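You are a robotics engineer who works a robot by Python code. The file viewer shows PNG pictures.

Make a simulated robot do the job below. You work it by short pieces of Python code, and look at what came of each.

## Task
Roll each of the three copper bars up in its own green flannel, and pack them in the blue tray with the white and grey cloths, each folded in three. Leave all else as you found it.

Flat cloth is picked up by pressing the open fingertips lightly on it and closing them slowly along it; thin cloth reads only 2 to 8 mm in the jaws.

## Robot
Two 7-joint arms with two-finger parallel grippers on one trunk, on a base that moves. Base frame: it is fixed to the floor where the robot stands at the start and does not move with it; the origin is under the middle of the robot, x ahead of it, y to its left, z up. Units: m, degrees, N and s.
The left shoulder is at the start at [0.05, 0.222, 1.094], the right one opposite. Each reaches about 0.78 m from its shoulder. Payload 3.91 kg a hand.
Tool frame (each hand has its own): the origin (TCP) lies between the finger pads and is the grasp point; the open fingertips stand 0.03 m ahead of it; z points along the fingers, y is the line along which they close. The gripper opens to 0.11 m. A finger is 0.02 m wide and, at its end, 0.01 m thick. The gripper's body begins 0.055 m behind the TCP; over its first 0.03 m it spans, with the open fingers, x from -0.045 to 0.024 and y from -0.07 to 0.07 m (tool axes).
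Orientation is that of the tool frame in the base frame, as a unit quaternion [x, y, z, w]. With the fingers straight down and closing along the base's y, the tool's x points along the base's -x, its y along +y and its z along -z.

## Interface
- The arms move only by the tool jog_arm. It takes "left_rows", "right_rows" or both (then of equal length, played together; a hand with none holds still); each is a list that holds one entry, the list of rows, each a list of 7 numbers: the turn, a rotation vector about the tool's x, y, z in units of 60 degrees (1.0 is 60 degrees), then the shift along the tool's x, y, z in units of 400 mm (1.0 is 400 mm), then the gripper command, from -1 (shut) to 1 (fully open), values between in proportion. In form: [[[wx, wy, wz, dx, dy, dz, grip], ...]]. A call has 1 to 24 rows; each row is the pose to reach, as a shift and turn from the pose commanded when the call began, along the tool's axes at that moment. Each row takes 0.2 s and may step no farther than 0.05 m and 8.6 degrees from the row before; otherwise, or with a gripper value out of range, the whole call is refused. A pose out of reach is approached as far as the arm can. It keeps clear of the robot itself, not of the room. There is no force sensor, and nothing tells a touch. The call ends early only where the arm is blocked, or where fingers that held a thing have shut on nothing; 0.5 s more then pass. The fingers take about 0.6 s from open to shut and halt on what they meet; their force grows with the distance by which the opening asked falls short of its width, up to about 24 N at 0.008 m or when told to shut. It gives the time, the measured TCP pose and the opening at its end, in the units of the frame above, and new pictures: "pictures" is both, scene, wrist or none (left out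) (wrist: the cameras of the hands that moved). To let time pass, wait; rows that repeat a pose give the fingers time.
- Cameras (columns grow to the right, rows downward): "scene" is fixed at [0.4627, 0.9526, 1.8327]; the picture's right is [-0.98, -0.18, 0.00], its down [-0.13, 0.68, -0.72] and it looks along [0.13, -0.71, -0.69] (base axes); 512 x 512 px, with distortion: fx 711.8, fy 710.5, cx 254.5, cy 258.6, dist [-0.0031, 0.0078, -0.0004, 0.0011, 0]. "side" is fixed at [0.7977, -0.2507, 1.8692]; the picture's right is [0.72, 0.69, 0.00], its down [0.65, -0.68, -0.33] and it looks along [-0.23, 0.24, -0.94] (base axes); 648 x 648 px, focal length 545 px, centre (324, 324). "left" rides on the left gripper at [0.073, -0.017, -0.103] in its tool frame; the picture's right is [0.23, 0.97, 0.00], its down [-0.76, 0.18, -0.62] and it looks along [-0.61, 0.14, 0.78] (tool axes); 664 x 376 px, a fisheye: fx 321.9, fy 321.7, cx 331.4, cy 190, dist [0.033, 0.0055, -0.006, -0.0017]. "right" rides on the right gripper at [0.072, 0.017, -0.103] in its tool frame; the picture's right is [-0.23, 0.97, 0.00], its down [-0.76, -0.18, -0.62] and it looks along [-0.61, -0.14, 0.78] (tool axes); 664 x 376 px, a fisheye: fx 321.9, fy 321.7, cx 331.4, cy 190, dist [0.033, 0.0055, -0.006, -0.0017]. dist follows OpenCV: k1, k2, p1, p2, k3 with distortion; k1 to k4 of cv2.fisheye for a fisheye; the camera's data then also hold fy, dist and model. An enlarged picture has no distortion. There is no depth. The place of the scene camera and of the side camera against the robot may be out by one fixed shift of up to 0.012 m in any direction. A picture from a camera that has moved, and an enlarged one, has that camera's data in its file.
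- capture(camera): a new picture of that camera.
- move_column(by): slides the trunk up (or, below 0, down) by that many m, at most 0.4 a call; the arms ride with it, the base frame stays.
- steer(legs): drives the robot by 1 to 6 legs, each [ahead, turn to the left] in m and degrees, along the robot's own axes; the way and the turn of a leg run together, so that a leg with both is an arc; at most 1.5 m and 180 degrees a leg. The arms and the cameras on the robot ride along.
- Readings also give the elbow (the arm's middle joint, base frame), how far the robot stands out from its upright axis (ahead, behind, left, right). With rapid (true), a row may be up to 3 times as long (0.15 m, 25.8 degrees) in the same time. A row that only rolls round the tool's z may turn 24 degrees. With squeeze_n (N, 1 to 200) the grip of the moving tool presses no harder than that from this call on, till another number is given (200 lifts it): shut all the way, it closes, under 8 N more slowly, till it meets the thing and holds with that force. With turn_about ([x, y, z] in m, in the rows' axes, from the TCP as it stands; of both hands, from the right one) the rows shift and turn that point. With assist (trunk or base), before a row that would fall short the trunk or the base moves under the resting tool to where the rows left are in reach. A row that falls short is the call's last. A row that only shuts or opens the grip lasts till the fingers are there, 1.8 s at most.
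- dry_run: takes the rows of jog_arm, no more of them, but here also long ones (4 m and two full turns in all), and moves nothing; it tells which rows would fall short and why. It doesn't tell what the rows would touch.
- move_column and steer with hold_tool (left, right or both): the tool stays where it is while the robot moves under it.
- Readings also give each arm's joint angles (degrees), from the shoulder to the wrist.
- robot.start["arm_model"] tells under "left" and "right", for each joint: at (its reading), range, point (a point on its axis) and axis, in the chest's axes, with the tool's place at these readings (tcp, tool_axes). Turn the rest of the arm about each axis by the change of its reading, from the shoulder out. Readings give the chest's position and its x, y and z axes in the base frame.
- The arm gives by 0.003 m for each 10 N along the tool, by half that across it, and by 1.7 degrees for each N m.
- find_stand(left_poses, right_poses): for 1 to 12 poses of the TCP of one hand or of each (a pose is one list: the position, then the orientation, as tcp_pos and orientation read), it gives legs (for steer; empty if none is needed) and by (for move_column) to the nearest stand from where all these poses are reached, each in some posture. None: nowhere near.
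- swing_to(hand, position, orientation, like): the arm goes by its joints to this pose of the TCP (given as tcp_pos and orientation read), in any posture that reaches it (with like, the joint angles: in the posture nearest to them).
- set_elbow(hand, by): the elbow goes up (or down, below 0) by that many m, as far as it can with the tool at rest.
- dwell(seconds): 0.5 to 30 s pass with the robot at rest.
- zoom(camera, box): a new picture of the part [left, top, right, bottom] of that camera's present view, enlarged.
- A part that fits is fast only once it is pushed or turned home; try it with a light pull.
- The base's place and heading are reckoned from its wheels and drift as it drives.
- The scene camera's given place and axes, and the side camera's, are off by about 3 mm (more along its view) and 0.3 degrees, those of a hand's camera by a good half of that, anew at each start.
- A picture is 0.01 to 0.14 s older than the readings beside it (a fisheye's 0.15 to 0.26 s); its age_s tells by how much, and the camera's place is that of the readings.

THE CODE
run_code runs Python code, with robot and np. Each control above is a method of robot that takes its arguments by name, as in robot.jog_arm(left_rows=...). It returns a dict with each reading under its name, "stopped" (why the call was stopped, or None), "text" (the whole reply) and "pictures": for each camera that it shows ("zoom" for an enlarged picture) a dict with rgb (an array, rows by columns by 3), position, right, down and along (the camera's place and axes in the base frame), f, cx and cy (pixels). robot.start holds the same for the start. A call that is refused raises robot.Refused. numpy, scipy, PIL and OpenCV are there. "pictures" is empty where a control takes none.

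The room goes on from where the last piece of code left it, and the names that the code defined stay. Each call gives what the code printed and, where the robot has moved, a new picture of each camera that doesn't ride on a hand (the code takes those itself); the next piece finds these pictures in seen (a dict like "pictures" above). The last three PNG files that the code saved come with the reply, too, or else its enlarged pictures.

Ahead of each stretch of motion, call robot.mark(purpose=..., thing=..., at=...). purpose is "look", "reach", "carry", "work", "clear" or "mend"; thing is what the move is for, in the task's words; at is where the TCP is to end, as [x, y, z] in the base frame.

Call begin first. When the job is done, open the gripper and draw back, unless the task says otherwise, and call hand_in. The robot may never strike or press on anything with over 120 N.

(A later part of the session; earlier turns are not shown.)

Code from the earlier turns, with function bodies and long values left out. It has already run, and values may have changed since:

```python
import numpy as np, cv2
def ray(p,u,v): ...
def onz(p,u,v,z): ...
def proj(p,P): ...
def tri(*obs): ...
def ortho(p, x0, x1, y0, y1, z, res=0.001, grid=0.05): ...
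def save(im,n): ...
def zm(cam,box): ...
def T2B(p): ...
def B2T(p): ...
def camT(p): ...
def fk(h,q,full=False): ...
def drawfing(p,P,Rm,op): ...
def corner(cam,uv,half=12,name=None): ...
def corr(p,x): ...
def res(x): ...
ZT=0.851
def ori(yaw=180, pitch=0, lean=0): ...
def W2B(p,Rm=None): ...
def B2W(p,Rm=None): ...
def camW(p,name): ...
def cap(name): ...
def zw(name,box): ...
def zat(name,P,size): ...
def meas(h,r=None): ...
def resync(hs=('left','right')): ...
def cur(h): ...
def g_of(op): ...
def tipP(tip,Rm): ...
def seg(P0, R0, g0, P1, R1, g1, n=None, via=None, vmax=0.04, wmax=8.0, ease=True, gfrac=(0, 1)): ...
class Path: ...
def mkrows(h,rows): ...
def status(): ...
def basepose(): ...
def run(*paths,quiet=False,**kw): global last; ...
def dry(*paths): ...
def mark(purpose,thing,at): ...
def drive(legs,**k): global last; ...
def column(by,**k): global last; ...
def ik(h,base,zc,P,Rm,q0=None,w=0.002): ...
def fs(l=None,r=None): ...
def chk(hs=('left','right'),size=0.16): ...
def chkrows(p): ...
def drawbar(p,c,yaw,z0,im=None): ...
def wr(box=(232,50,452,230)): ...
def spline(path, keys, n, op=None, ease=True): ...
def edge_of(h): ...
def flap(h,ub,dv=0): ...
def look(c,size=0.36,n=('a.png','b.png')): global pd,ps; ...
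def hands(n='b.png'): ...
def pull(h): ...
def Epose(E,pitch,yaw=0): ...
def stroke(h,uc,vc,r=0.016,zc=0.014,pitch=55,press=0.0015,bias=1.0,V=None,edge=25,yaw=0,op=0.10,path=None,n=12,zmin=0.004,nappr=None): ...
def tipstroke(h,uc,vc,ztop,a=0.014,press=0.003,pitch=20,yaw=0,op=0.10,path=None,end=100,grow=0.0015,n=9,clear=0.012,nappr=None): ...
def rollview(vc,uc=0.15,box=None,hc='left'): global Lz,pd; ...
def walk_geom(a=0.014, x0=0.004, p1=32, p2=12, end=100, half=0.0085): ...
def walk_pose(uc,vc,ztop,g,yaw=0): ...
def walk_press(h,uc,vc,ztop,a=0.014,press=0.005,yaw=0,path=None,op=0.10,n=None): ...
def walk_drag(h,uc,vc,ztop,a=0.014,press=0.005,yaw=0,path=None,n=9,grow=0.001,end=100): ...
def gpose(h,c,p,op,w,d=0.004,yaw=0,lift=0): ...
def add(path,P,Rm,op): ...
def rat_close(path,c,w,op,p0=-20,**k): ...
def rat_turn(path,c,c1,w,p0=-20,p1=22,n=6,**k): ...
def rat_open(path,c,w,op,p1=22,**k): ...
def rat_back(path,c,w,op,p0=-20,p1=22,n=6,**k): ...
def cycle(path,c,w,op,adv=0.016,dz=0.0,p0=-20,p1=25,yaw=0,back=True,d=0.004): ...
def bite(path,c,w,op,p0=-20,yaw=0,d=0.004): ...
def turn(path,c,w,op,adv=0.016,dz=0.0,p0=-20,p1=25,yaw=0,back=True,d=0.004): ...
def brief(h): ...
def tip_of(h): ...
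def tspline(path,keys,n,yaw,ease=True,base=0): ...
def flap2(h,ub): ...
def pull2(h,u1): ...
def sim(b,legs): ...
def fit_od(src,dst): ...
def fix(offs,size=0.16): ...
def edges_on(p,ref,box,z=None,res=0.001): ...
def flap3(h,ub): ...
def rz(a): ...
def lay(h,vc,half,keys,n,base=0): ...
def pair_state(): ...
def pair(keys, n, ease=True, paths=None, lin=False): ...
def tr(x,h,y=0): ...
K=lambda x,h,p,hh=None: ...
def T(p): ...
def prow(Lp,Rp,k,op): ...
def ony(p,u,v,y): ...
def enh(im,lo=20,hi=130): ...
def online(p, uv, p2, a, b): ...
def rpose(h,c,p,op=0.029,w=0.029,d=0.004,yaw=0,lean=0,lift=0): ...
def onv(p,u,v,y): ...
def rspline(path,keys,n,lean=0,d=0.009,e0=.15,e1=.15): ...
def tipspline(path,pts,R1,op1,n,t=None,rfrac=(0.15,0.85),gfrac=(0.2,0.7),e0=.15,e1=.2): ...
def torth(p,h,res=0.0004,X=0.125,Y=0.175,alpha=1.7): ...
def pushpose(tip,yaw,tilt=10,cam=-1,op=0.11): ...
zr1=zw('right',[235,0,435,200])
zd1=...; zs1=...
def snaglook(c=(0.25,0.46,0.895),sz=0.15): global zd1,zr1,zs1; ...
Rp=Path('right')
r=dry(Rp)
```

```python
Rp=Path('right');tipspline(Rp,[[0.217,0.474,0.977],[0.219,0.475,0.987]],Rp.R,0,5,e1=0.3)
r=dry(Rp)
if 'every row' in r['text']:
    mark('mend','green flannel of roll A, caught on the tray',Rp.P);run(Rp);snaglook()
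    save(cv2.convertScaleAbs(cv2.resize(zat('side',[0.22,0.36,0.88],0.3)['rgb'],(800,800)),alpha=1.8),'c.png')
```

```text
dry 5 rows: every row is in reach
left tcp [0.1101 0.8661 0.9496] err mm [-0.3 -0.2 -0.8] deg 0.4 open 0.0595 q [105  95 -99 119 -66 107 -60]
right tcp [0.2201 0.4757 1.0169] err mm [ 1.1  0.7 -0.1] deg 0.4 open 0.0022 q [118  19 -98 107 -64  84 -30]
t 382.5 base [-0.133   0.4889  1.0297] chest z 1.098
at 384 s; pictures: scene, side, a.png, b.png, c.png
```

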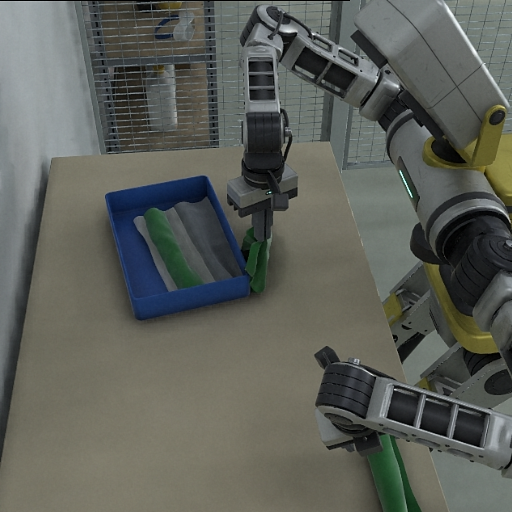

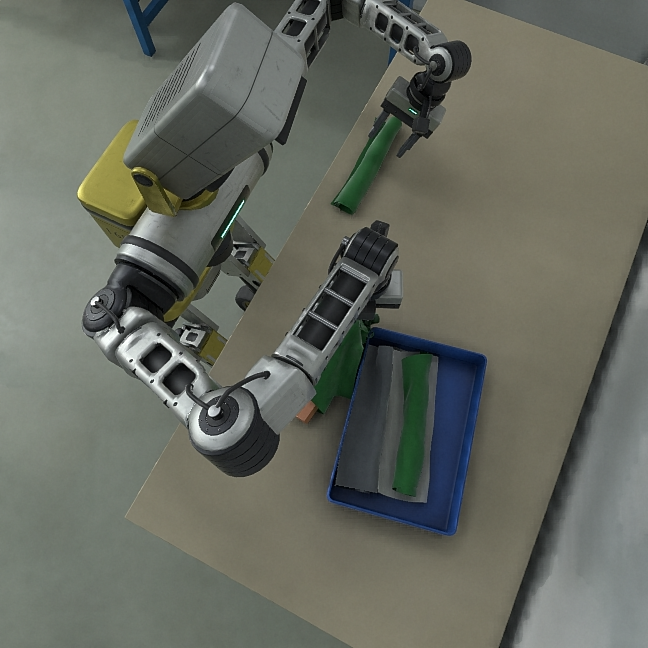

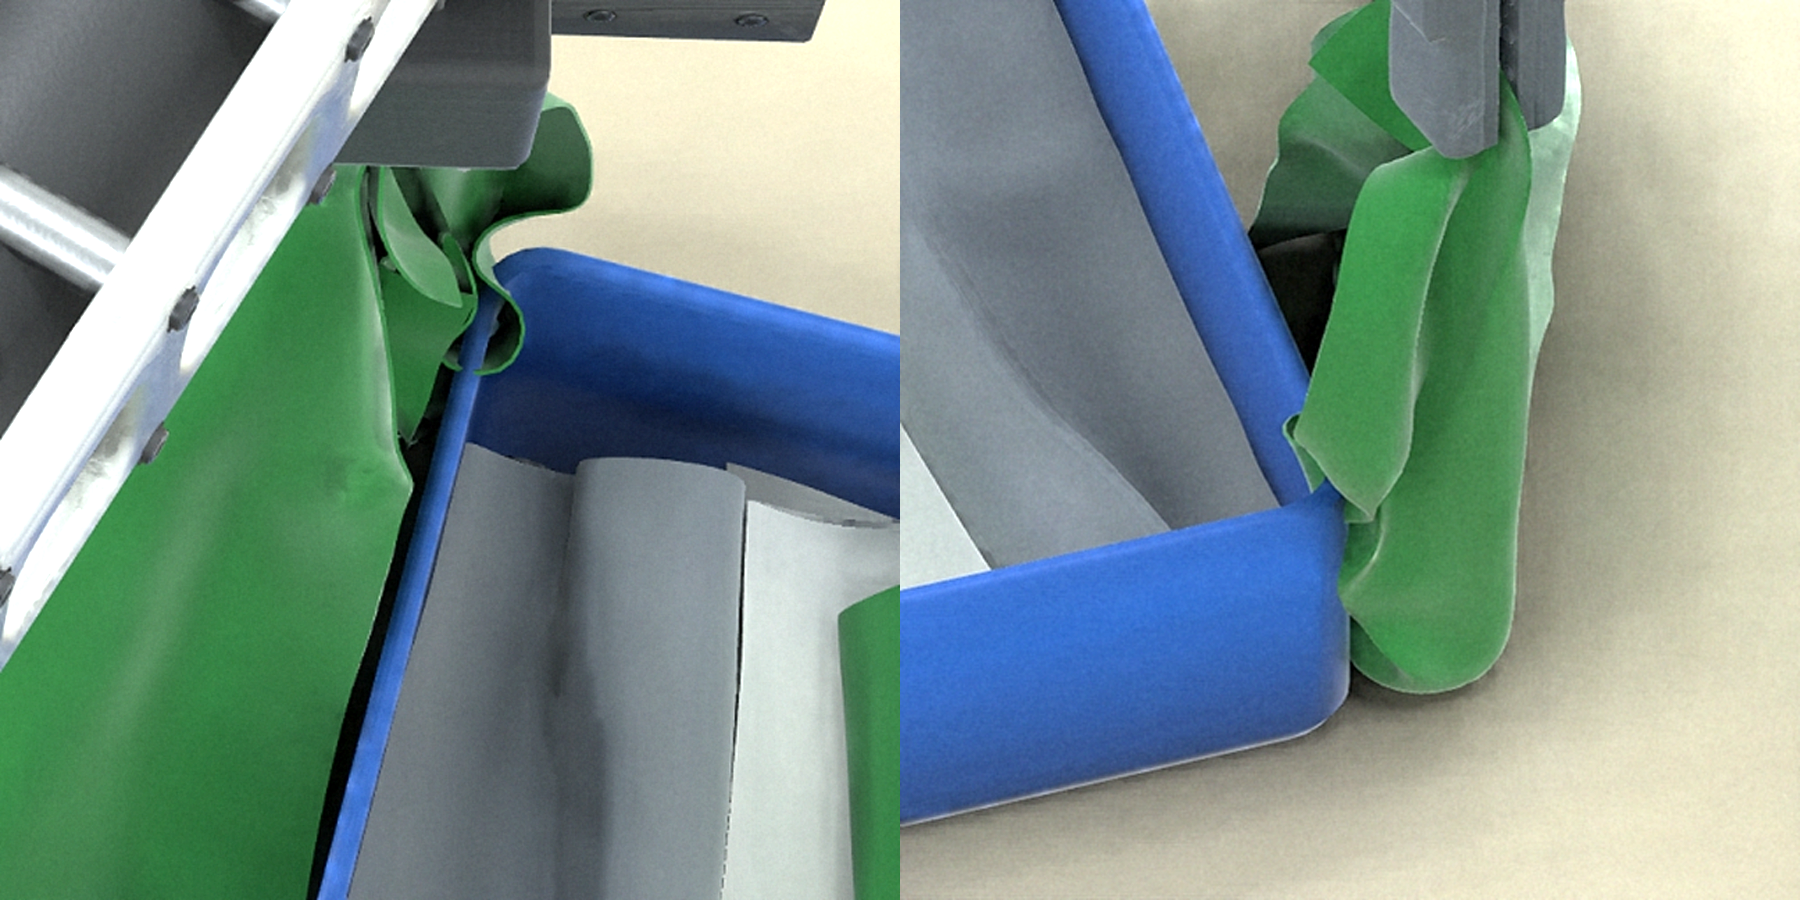

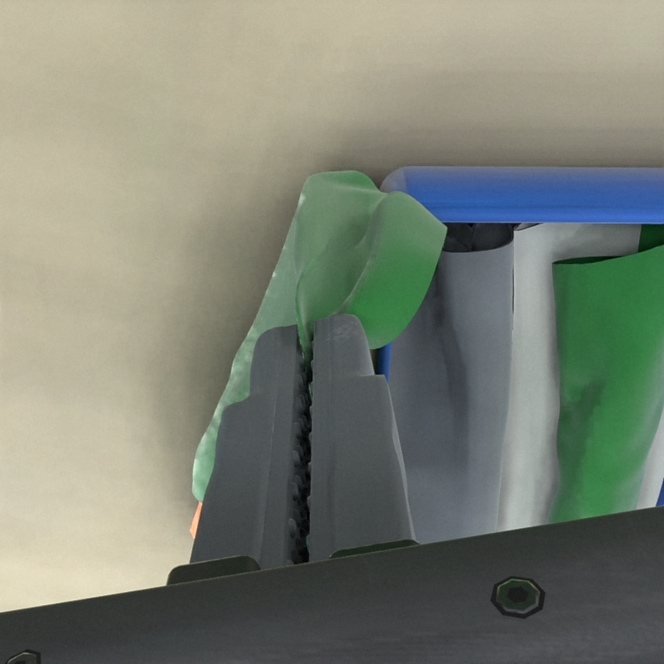

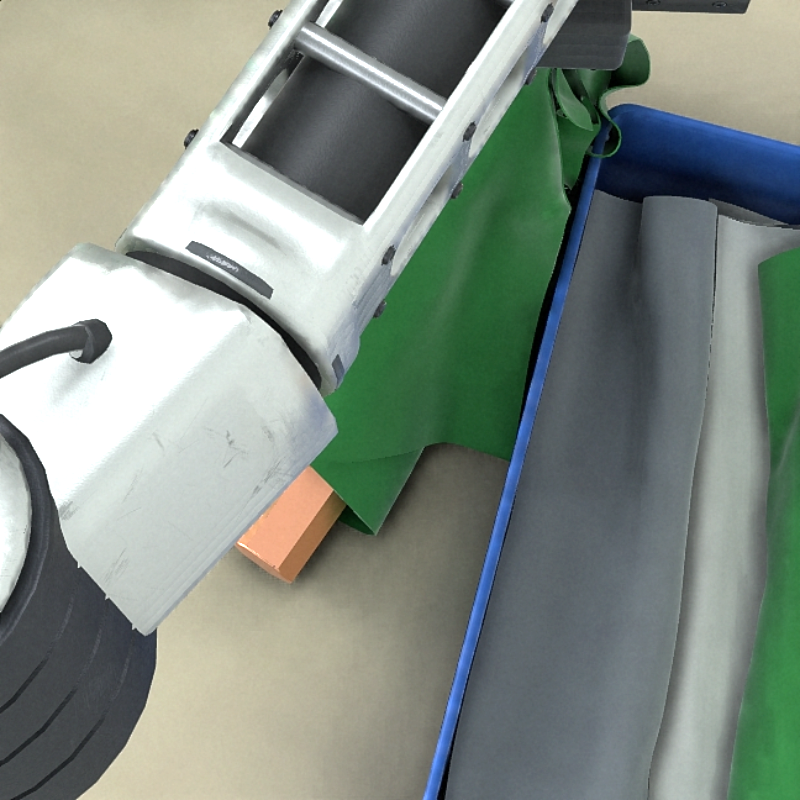

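```python
Rp=Path('right');tipspline(Rp,[[0.216,0.478,0.998],[0.208,0.483,1.007]],Rp.R,0,5,e1=0.3)
r=dry(Rp)
if 'every row' in r['text']:
    mark('mend','green flannel of roll A, caught on the tray',Rp.P);run(Rp);snaglook()
    save(cv2.convertScaleAbs(cv2.resize(zat('side',[0.22,0.36,0.88],0.3)['rgb'],(800,800)),alpha=1.8),'c.png')
```

```text
dry 5 rows: every row is in reach
left tcp [0.1101 0.866  0.9496] err mm [-0.3 -0.3 -0.8] deg 0.5 open 0.0595 q [105  95 -99 119 -66 107 -60]
right tcp [0.2092 0.483  1.0372] err mm [1.2 0.  0.2] deg 0.3 open 0.0022 q [120  18 -96 106 -62  86 -28]
t 386.9 base [-0.1331  0.4888  1.0297] chest z 1.098
at 387 s; pictures: scene, side, a.png, b.png, c.png
```

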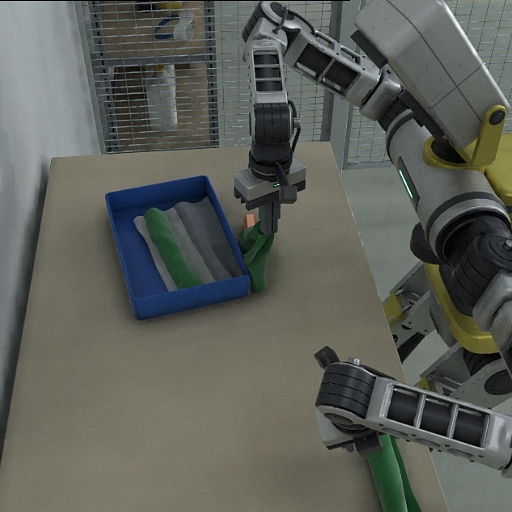

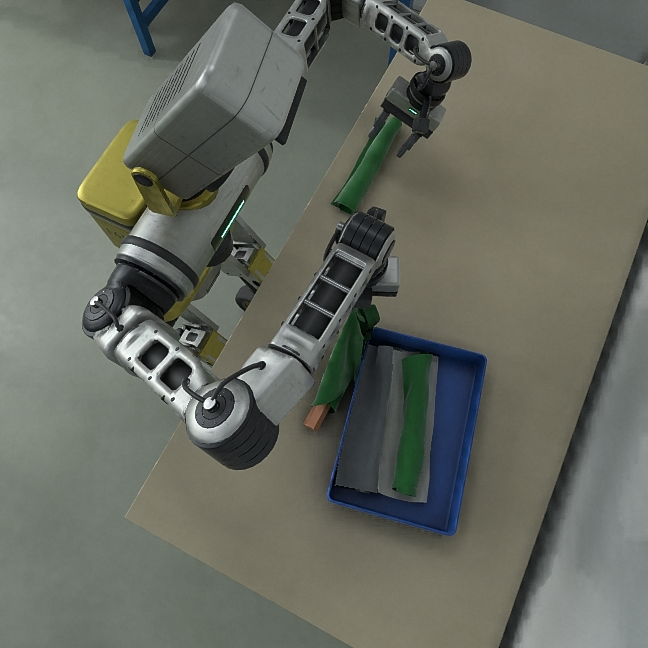

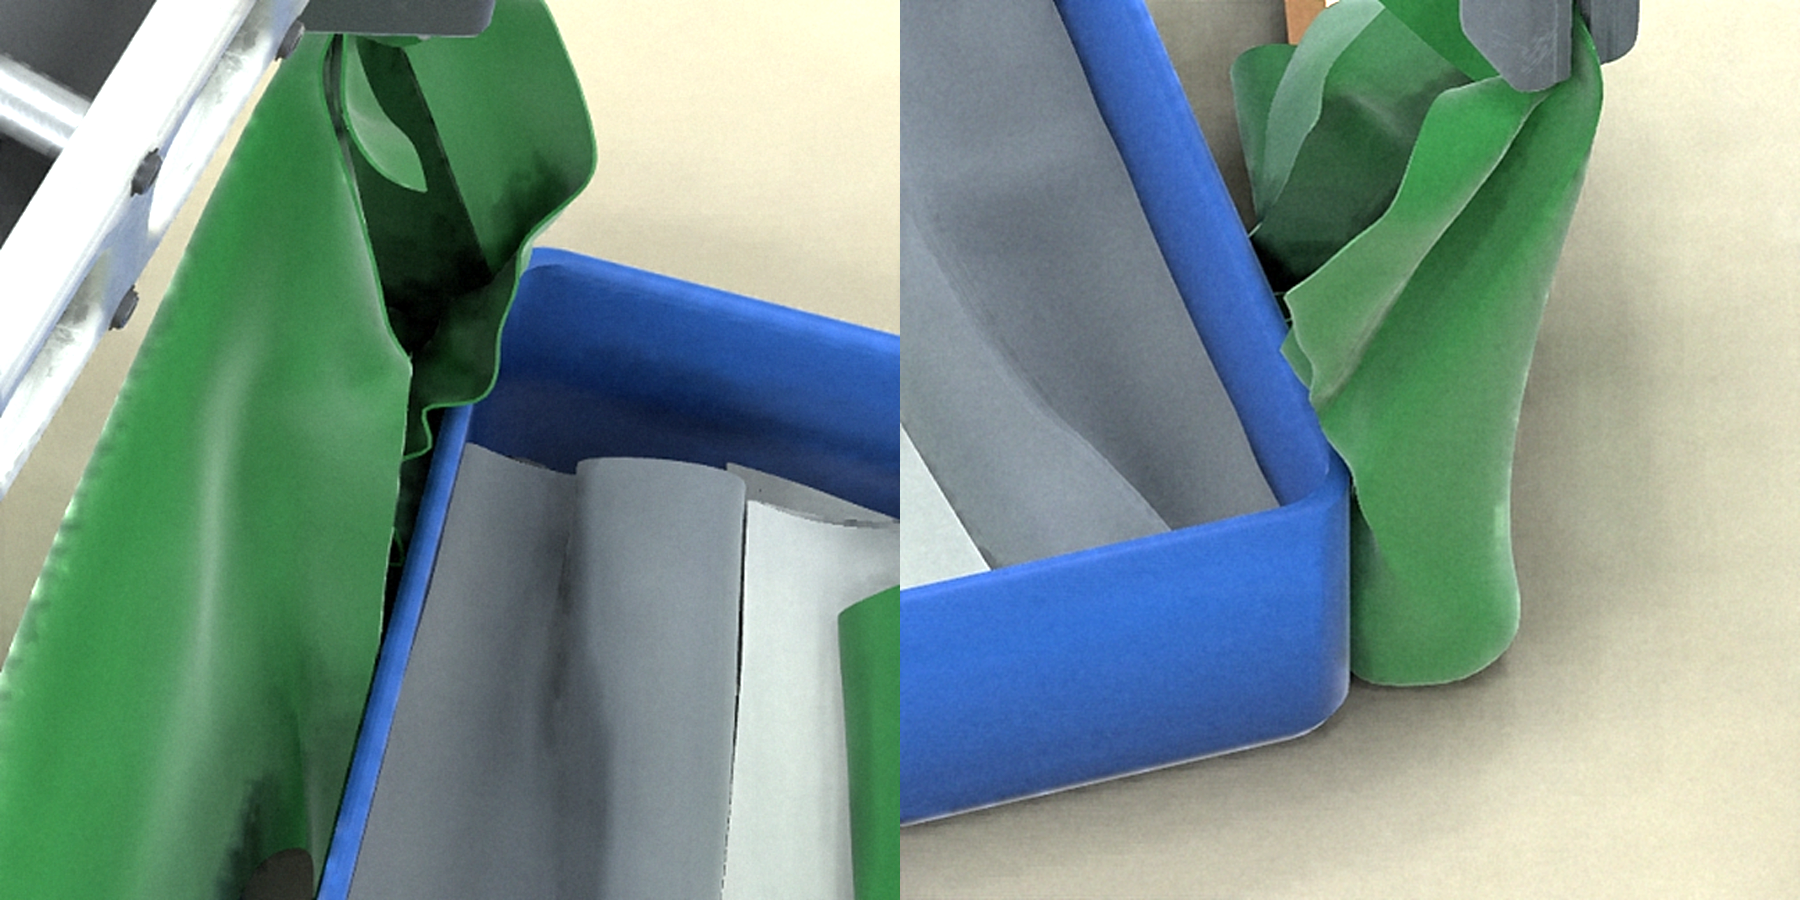

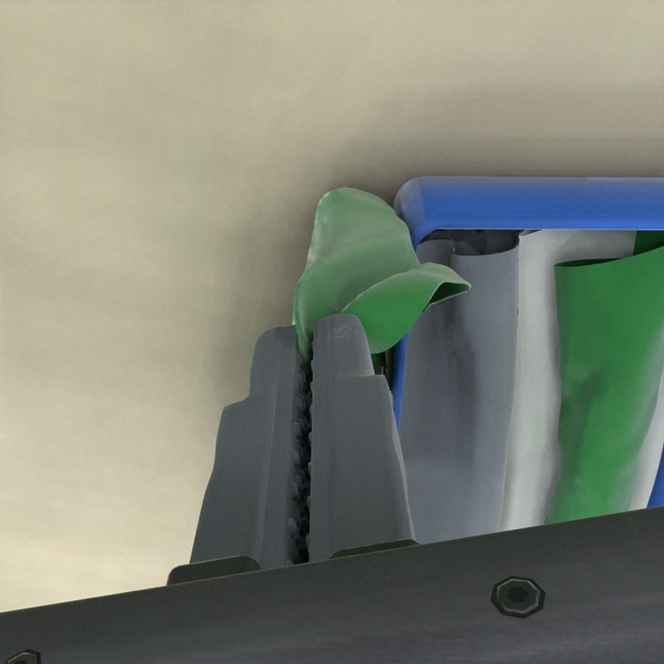

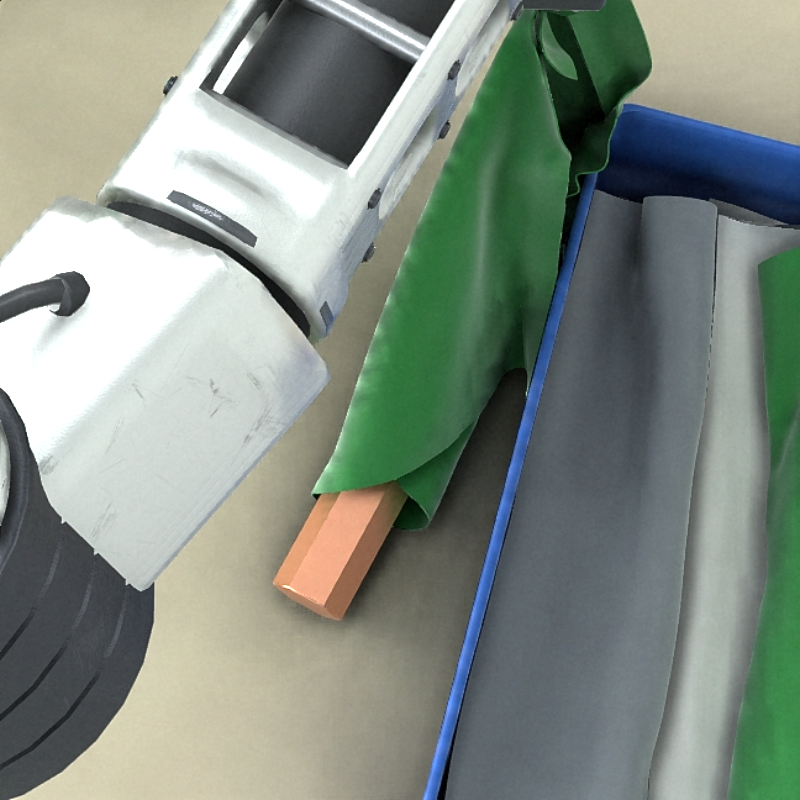

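```python
Rp=Path('right');tipspline(Rp,[[0.178,0.515,1.005],[0.148,0.565,1.0]],rz(10)@ori(-90,0),0,9,e1=0.25)
r=dry(Rp)
if 'every row' in r['text']:
    mark('mend','green flannel of roll A',Rp.P);run(Rp);look([0.21,0.45,0.89],0.45);hands()
```

```text
dry 9 rows: every row is in reach
left tcp [0.1102 0.8659 0.9496] err mm [-0.2 -0.4 -0.8] deg 0.5 open 0.0595 q [105  95 -99 119 -66 107 -60]
right tcp [0.1493 0.5652 1.0301] err mm [1.3 0.2 0.1] deg 0.1 open 0.0022 q [124   2 -95 103 -57  80  -3]
t 389.2 base [-0.1331  0.4888  1.0297] chest z 1.0976
at 390 s; pictures: scene, side, a.png, b.png
```

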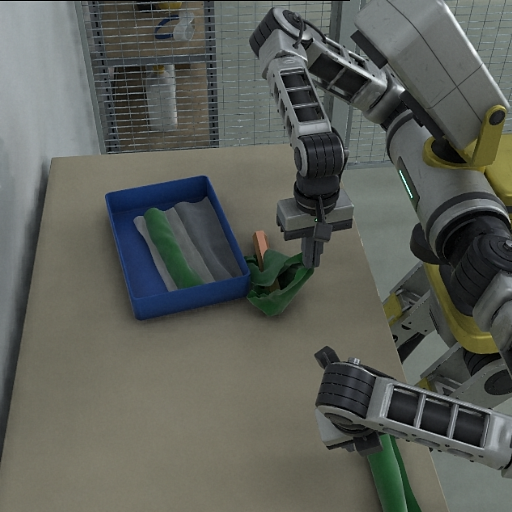

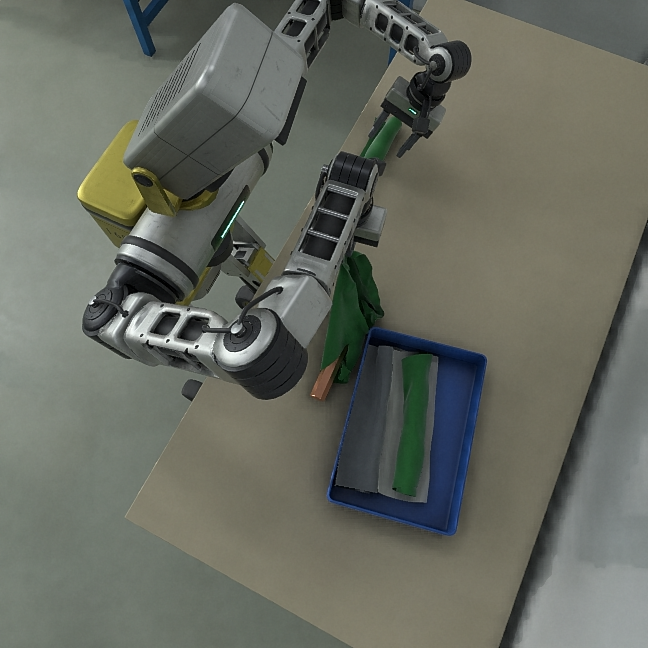

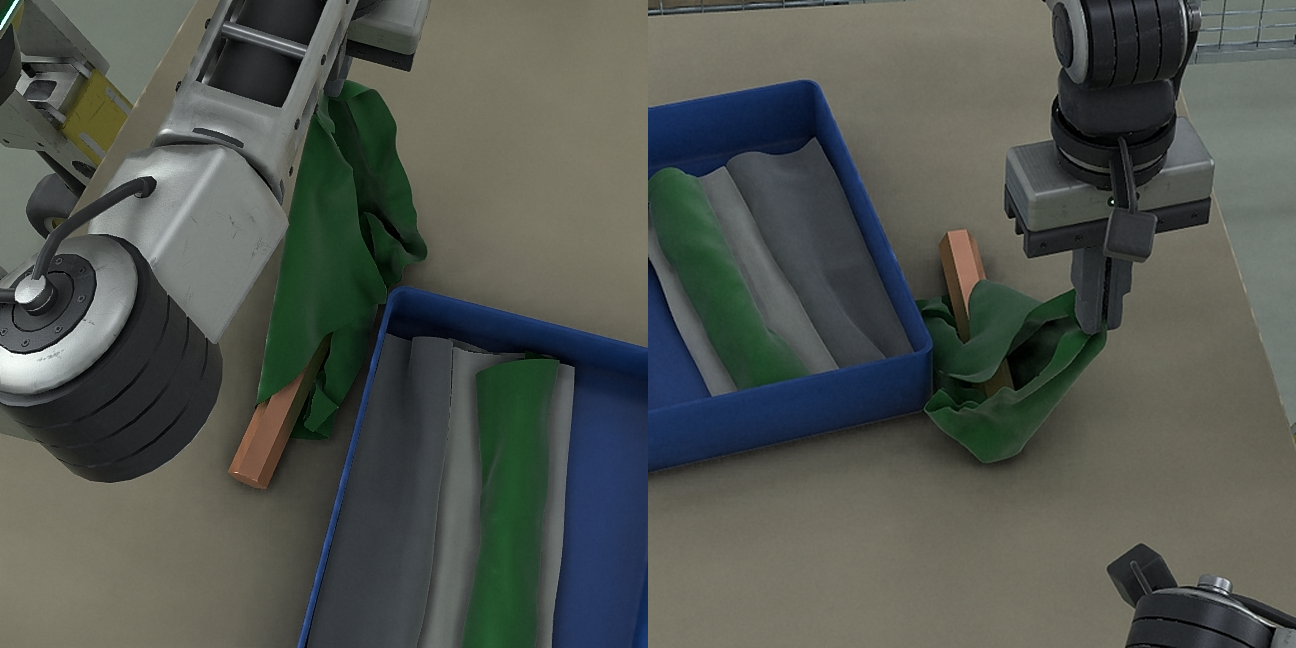

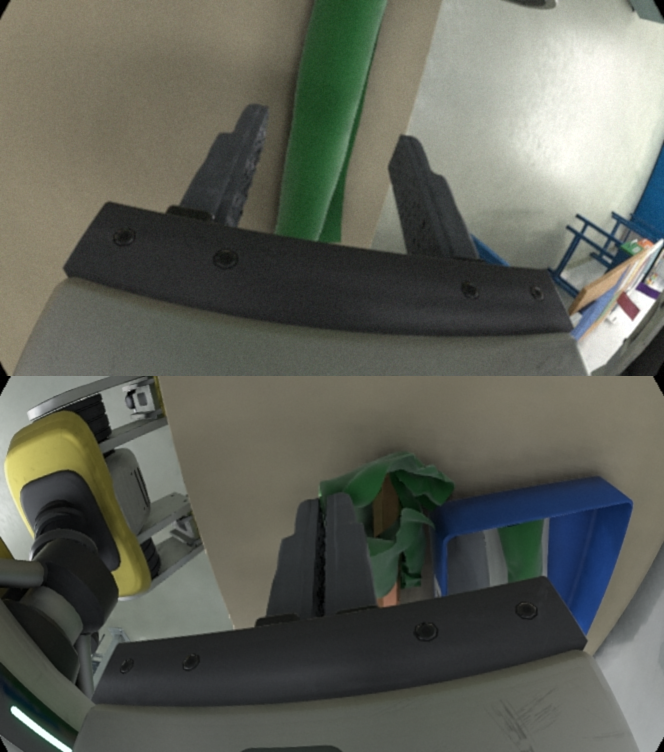

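```python
Rp=Path('right');R1=rz(5)@ori(-90,-12)
tipspline(Rp,[[0.108,0.592,0.962],[0.080,0.608,0.912],[0.072,0.613,0.872]],R1,0,9,e1=0.25)
tp=np.array([0.072,0.613,0.872])
add(Rp,tipP(tp,R1),R1,0.015);add(Rp,tipP(tp+[0,0,0.004],R1),R1,0.03)
tipspline(Rp,[tp+[0.008,-0.005,0.05],[0.13,0.53,0.965],[0.20,0.44,0.97]],rz(5)@ori(-90,0),0.055,10,e1=0.25)
print(chkrows(Rp));r=dry(Rp)
if 'every row' in r['text']:
    mark('mend','green flannel of roll A',tipP(tp,R1));run(Rp);look([0.17,0.47,0.87],0.45);hands()
```

```text
(np.float64(0.039), np.float64(3.8))
dry 21 rows: every row is in reach
left tcp [0.1099 0.866  0.9496] err mm [-0.5 -0.2 -0.8] deg 0.4 open 0.0595 q [105  96 -99 119 -66 107 -60]
right tcp [0.201  0.4403 1.    ] err mm [1.  0.3 0. ] deg 0.2 open 0.0561 q [ 121   26 -104  117  -64   79   -9]
t 394.3 base [-0.133   0.4889  1.0297] chest z 1.0979
at 394 s; pictures: scene, side, a.png, b.png
```

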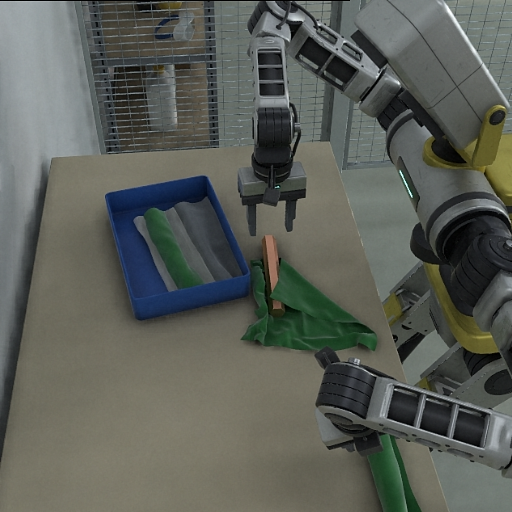

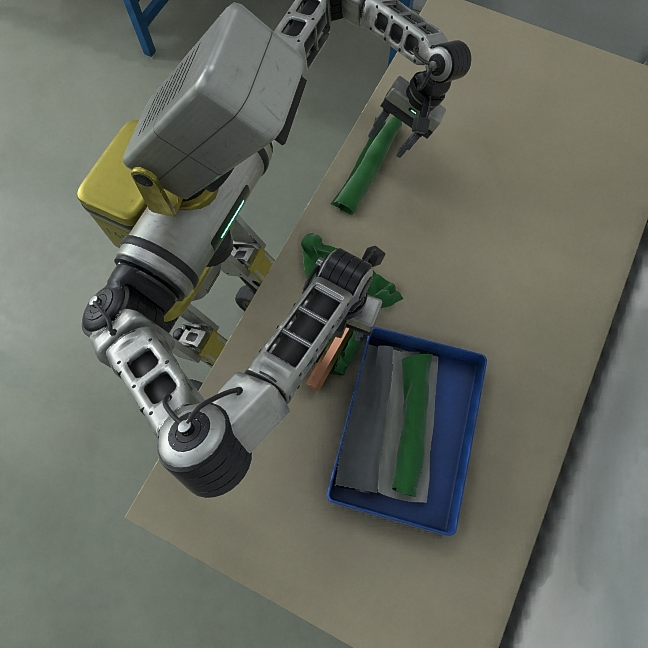

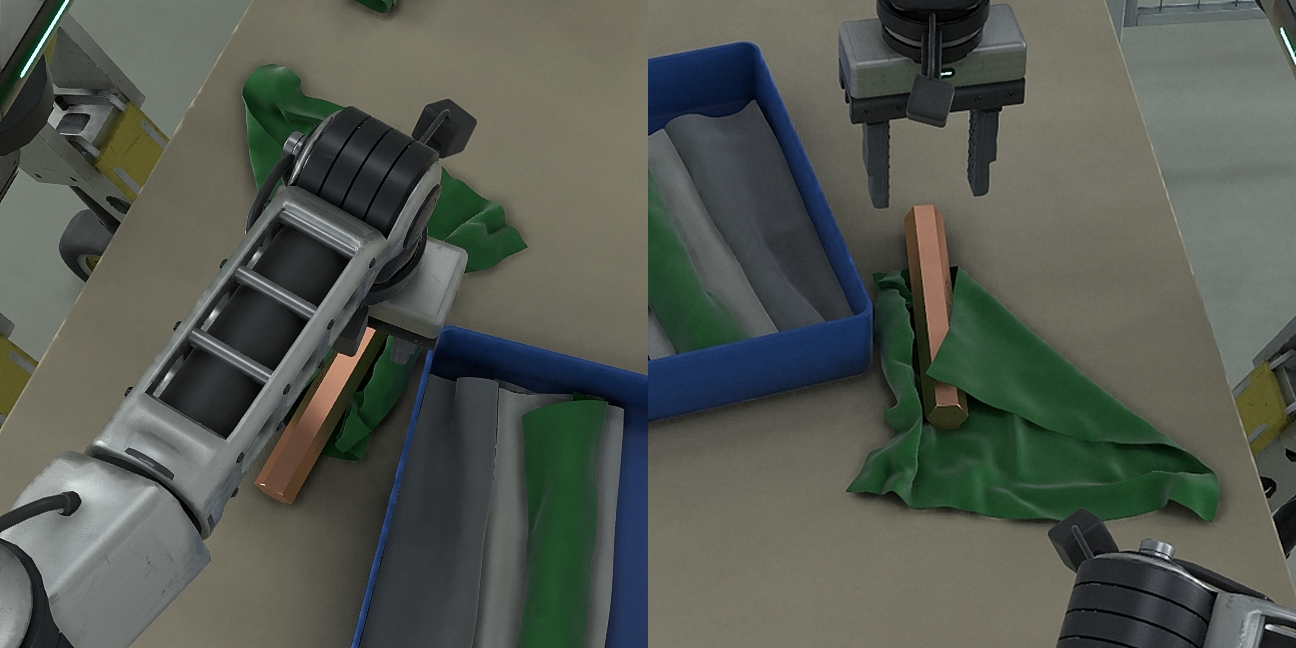

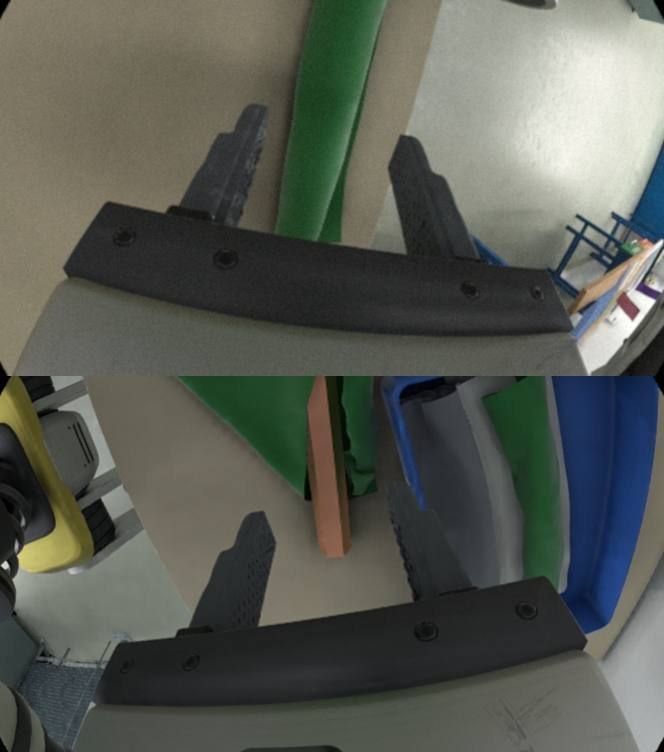

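```python
zs=zat('scene',[0.16,0.50,0.86],0.36)
save(cv2.convertScaleAbs(ortho(zs,0.0,0.32,0.30,0.70,ZT+0.004,res=0.00035,grid=0.02),alpha=1.7),'a.png')
save(cv2.convertScaleAbs(cv2.resize(zs['rgb'],(1100,1100),interpolation=cv2.INTER_CUBIC),alpha=1.9),'b.png')
import linecache
ks_=sorted([k for k in linecache.cache if str(k).startswith('code')],key=lambda x:int(x[4:]))
print(len(ks_))
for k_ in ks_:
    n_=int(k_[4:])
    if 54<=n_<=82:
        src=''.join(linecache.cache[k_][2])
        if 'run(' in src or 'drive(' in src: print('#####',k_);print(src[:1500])
```

```text
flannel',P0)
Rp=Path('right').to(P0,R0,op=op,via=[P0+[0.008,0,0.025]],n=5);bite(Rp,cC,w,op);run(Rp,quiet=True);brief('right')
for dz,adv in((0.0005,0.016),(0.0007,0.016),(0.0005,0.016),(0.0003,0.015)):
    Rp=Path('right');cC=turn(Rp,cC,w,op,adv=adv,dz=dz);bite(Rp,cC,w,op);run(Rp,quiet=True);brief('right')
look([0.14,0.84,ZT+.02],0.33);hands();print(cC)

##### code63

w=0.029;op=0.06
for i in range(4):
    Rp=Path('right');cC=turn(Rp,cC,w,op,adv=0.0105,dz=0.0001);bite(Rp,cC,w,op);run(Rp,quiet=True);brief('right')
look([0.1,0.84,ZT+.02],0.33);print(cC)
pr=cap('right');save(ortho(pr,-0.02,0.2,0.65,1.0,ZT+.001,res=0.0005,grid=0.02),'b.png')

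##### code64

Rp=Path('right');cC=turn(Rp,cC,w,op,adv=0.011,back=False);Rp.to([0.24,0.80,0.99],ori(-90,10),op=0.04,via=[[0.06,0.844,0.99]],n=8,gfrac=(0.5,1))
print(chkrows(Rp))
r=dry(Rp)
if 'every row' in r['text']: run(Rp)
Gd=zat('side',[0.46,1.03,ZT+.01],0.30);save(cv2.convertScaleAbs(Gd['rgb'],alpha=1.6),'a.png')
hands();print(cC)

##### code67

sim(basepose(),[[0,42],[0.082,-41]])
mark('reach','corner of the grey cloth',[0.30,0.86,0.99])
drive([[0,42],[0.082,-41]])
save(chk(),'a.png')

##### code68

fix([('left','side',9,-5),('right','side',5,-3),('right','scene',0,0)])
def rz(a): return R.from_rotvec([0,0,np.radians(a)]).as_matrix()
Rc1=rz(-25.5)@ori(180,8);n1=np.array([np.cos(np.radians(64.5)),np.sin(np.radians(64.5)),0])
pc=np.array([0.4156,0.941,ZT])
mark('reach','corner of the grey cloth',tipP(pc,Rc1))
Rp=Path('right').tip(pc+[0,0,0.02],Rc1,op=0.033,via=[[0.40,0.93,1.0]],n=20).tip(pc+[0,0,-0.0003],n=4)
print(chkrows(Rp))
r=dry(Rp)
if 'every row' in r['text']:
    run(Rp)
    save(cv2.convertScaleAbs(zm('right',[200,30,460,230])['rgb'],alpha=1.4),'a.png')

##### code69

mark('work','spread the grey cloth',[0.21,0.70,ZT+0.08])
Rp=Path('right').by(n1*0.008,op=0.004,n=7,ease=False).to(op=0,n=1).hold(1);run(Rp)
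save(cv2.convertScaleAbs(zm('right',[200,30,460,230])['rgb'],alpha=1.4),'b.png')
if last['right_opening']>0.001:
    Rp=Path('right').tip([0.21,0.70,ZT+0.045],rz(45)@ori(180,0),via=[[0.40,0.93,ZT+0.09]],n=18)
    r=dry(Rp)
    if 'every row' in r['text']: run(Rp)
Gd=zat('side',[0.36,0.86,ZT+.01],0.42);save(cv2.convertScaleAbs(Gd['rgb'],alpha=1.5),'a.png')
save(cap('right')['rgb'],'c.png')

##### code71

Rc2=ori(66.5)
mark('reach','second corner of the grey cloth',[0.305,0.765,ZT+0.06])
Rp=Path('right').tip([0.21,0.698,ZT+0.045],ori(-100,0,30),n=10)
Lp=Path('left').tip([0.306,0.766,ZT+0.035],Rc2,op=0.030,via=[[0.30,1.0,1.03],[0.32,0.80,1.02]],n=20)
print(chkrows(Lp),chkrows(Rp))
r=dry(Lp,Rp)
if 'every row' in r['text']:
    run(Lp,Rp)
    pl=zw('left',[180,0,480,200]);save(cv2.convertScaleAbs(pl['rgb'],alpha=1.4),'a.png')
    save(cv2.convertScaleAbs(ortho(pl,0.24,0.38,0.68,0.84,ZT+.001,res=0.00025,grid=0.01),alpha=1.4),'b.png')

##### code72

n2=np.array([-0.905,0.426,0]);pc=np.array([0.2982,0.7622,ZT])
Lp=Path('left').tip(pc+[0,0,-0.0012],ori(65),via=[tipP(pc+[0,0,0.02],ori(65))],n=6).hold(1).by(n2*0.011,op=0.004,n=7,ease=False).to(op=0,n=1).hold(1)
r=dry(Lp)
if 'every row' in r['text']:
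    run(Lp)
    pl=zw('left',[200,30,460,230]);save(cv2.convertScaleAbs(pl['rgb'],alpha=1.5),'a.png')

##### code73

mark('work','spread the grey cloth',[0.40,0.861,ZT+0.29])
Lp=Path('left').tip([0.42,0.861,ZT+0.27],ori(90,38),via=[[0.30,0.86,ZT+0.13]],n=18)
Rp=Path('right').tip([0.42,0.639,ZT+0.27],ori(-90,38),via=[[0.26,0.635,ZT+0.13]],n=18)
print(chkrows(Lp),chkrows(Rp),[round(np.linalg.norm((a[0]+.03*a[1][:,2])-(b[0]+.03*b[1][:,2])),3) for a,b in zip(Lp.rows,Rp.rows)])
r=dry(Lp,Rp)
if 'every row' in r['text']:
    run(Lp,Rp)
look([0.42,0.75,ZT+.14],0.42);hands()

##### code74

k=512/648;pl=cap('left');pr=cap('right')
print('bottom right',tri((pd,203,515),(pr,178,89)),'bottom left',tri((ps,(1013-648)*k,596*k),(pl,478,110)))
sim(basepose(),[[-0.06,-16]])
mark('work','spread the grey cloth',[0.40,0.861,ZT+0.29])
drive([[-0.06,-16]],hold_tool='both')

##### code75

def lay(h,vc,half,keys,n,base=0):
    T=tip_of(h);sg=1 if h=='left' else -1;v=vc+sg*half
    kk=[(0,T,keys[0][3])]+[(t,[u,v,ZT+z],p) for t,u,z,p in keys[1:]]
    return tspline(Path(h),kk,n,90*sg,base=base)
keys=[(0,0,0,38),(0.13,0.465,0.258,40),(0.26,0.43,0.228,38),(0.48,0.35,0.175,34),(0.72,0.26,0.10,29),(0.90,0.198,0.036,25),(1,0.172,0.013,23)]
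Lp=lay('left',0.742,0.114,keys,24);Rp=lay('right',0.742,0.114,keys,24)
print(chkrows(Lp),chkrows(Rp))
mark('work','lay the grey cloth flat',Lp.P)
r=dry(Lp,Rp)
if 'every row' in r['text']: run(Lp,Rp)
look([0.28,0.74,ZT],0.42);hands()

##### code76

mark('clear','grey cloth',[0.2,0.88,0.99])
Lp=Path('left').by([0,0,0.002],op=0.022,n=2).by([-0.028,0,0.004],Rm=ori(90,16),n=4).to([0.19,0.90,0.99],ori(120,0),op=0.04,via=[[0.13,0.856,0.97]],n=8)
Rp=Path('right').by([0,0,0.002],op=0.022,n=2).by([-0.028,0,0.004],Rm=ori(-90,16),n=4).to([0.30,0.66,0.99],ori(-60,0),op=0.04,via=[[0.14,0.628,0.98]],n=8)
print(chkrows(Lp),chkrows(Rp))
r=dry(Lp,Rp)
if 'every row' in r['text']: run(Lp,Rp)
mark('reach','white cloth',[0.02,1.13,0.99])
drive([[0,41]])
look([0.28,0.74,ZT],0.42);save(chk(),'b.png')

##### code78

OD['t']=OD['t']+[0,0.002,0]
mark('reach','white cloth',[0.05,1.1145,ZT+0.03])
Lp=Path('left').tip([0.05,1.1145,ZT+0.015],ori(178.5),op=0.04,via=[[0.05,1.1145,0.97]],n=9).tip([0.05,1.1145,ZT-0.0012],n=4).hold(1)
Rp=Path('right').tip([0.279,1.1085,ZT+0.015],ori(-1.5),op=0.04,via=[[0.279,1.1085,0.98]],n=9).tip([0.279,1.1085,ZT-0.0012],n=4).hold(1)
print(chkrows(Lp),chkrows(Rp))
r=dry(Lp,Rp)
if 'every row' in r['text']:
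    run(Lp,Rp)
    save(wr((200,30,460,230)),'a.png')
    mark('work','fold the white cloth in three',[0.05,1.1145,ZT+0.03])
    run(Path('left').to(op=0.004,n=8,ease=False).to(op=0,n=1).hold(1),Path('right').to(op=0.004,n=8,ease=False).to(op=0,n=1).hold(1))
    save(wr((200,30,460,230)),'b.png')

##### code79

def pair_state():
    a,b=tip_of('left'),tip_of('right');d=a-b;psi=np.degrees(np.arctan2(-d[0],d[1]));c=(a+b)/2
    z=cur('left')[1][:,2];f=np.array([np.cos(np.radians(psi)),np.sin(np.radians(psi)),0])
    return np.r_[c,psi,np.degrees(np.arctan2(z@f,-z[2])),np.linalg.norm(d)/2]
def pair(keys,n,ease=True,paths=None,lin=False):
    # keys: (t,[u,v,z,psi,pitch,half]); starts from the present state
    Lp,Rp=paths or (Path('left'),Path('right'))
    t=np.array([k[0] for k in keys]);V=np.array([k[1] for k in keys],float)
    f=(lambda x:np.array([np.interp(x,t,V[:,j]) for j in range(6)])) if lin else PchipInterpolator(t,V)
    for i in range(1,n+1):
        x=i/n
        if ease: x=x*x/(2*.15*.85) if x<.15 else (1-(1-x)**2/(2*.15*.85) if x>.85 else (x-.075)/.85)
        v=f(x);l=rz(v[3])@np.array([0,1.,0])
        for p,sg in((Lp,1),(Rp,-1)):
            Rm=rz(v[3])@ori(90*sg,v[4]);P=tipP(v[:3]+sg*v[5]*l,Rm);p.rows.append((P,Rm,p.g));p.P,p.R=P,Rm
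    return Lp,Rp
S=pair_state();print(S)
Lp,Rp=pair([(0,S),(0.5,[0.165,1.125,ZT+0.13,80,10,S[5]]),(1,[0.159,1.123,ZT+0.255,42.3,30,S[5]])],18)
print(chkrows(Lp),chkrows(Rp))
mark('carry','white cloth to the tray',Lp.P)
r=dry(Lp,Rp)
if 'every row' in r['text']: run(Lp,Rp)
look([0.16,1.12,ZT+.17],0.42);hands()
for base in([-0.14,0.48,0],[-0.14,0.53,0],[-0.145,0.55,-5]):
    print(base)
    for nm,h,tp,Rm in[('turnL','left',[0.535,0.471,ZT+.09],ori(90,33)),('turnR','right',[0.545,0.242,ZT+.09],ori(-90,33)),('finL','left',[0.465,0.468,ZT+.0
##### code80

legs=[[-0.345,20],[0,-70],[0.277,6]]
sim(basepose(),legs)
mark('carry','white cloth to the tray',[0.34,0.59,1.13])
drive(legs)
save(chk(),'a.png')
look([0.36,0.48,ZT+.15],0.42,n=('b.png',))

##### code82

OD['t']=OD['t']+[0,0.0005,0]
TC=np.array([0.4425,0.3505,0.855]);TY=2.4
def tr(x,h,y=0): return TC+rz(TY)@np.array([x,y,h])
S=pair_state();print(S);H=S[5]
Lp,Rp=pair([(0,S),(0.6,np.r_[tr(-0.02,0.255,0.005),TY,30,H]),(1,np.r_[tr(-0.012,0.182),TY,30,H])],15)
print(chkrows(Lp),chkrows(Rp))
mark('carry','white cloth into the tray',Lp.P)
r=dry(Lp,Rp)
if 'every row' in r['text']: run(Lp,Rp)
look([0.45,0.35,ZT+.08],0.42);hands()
at 394 s; pictures: a.png, b.png
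```

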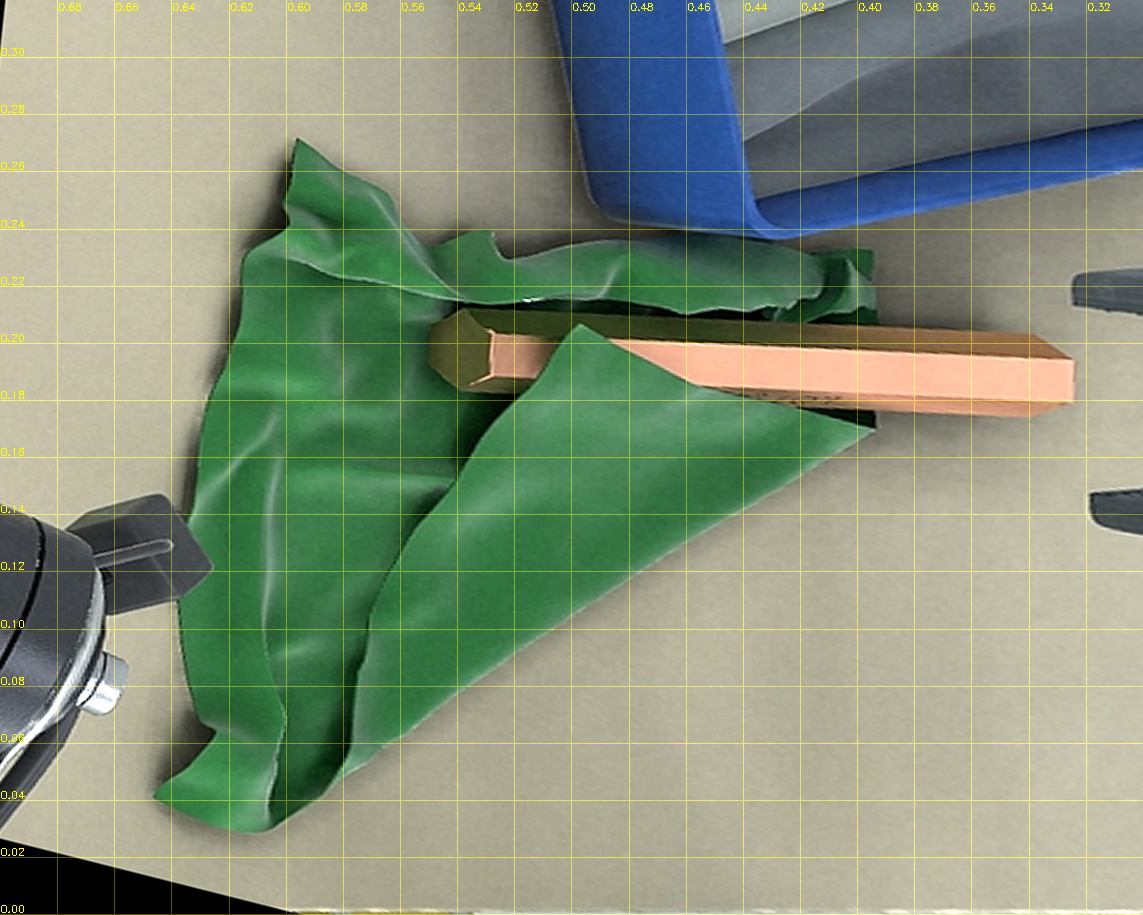

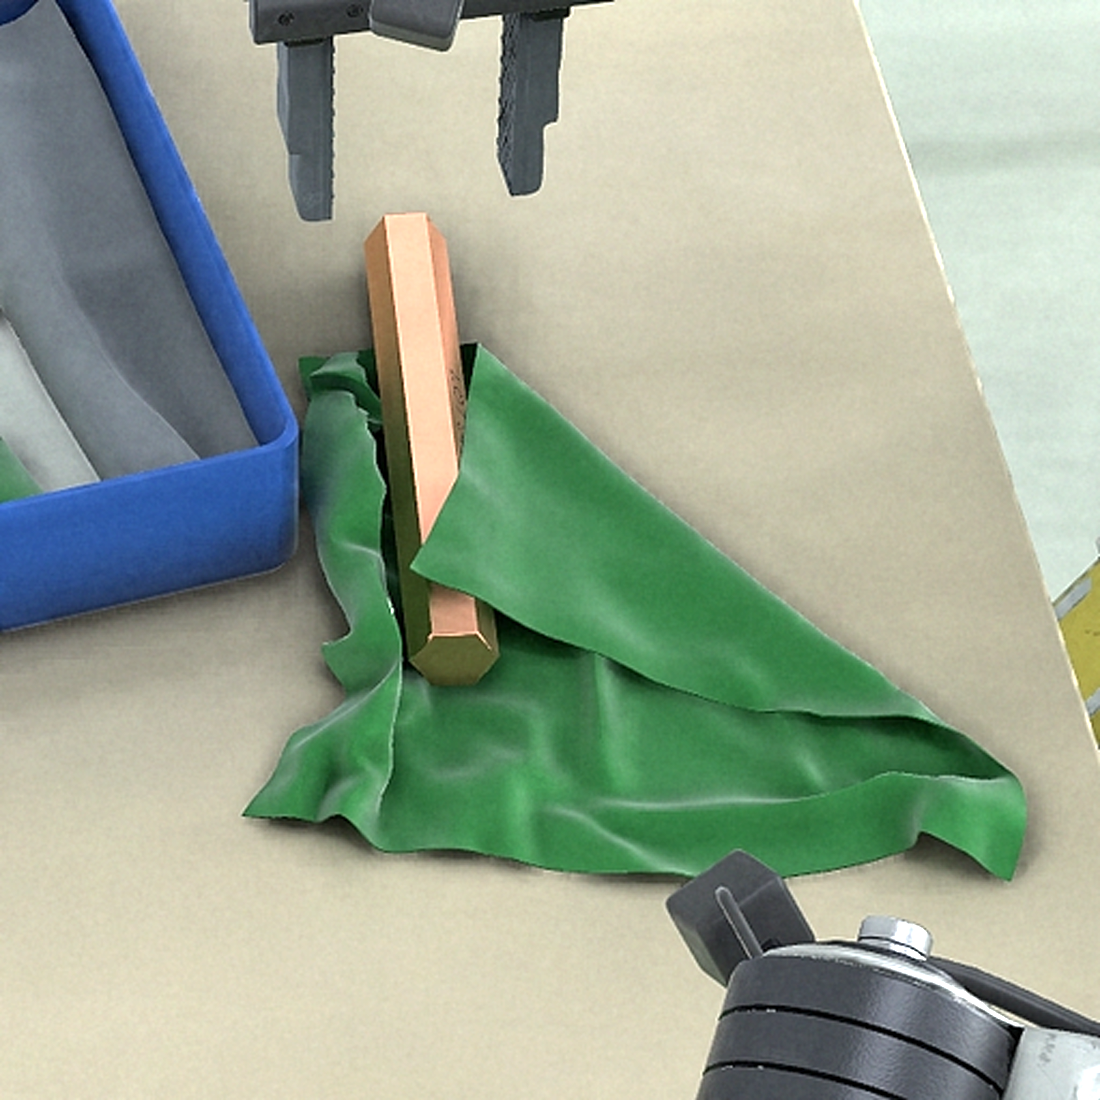

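```python
zs=zat('scene',[0.35,0.38,0.88],0.5);zd=zat('side',[0.35,0.38,0.88],0.5)
save(cv2.convertScaleAbs(np.hstack([cv2.resize(zs['rgb'],(972,972),interpolation=cv2.INTER_CUBIC),cv2.resize(zd['rgb'],(972,972),interpolation=cv2.INTER_CUBIC)]),alpha=1.7),'b.png')
TC=np.array([0.3783,0.3565,0.855]);TY=11.6
def drawtray(p,c,yw):
    im=cv2.convertScaleAbs(p['rgb'],alpha=1.6).copy()
    pts=np.array([[x,y,0.056] for x,y in((-.1075,-.1585),(-.1075,.1585),(.1075,.1585),(.1075,-.1585))])@rz(yw).T+c
    cv2.polylines(im,[np.round(proj(p,pts)*16).astype(np.int32)],True,(255,255,0),1,cv2.LINE_AA,4);return im
save(np.hstack([cv2.resize(drawtray(zs,TC,TY),(972,972)),cv2.resize(drawtray(zd,TC,TY),(972,972))]),'b.png')
save(torth(zd,0.012,res=0.0003),'a.png')
```

```text
at 394 s; pictures: b.png, a.png
```

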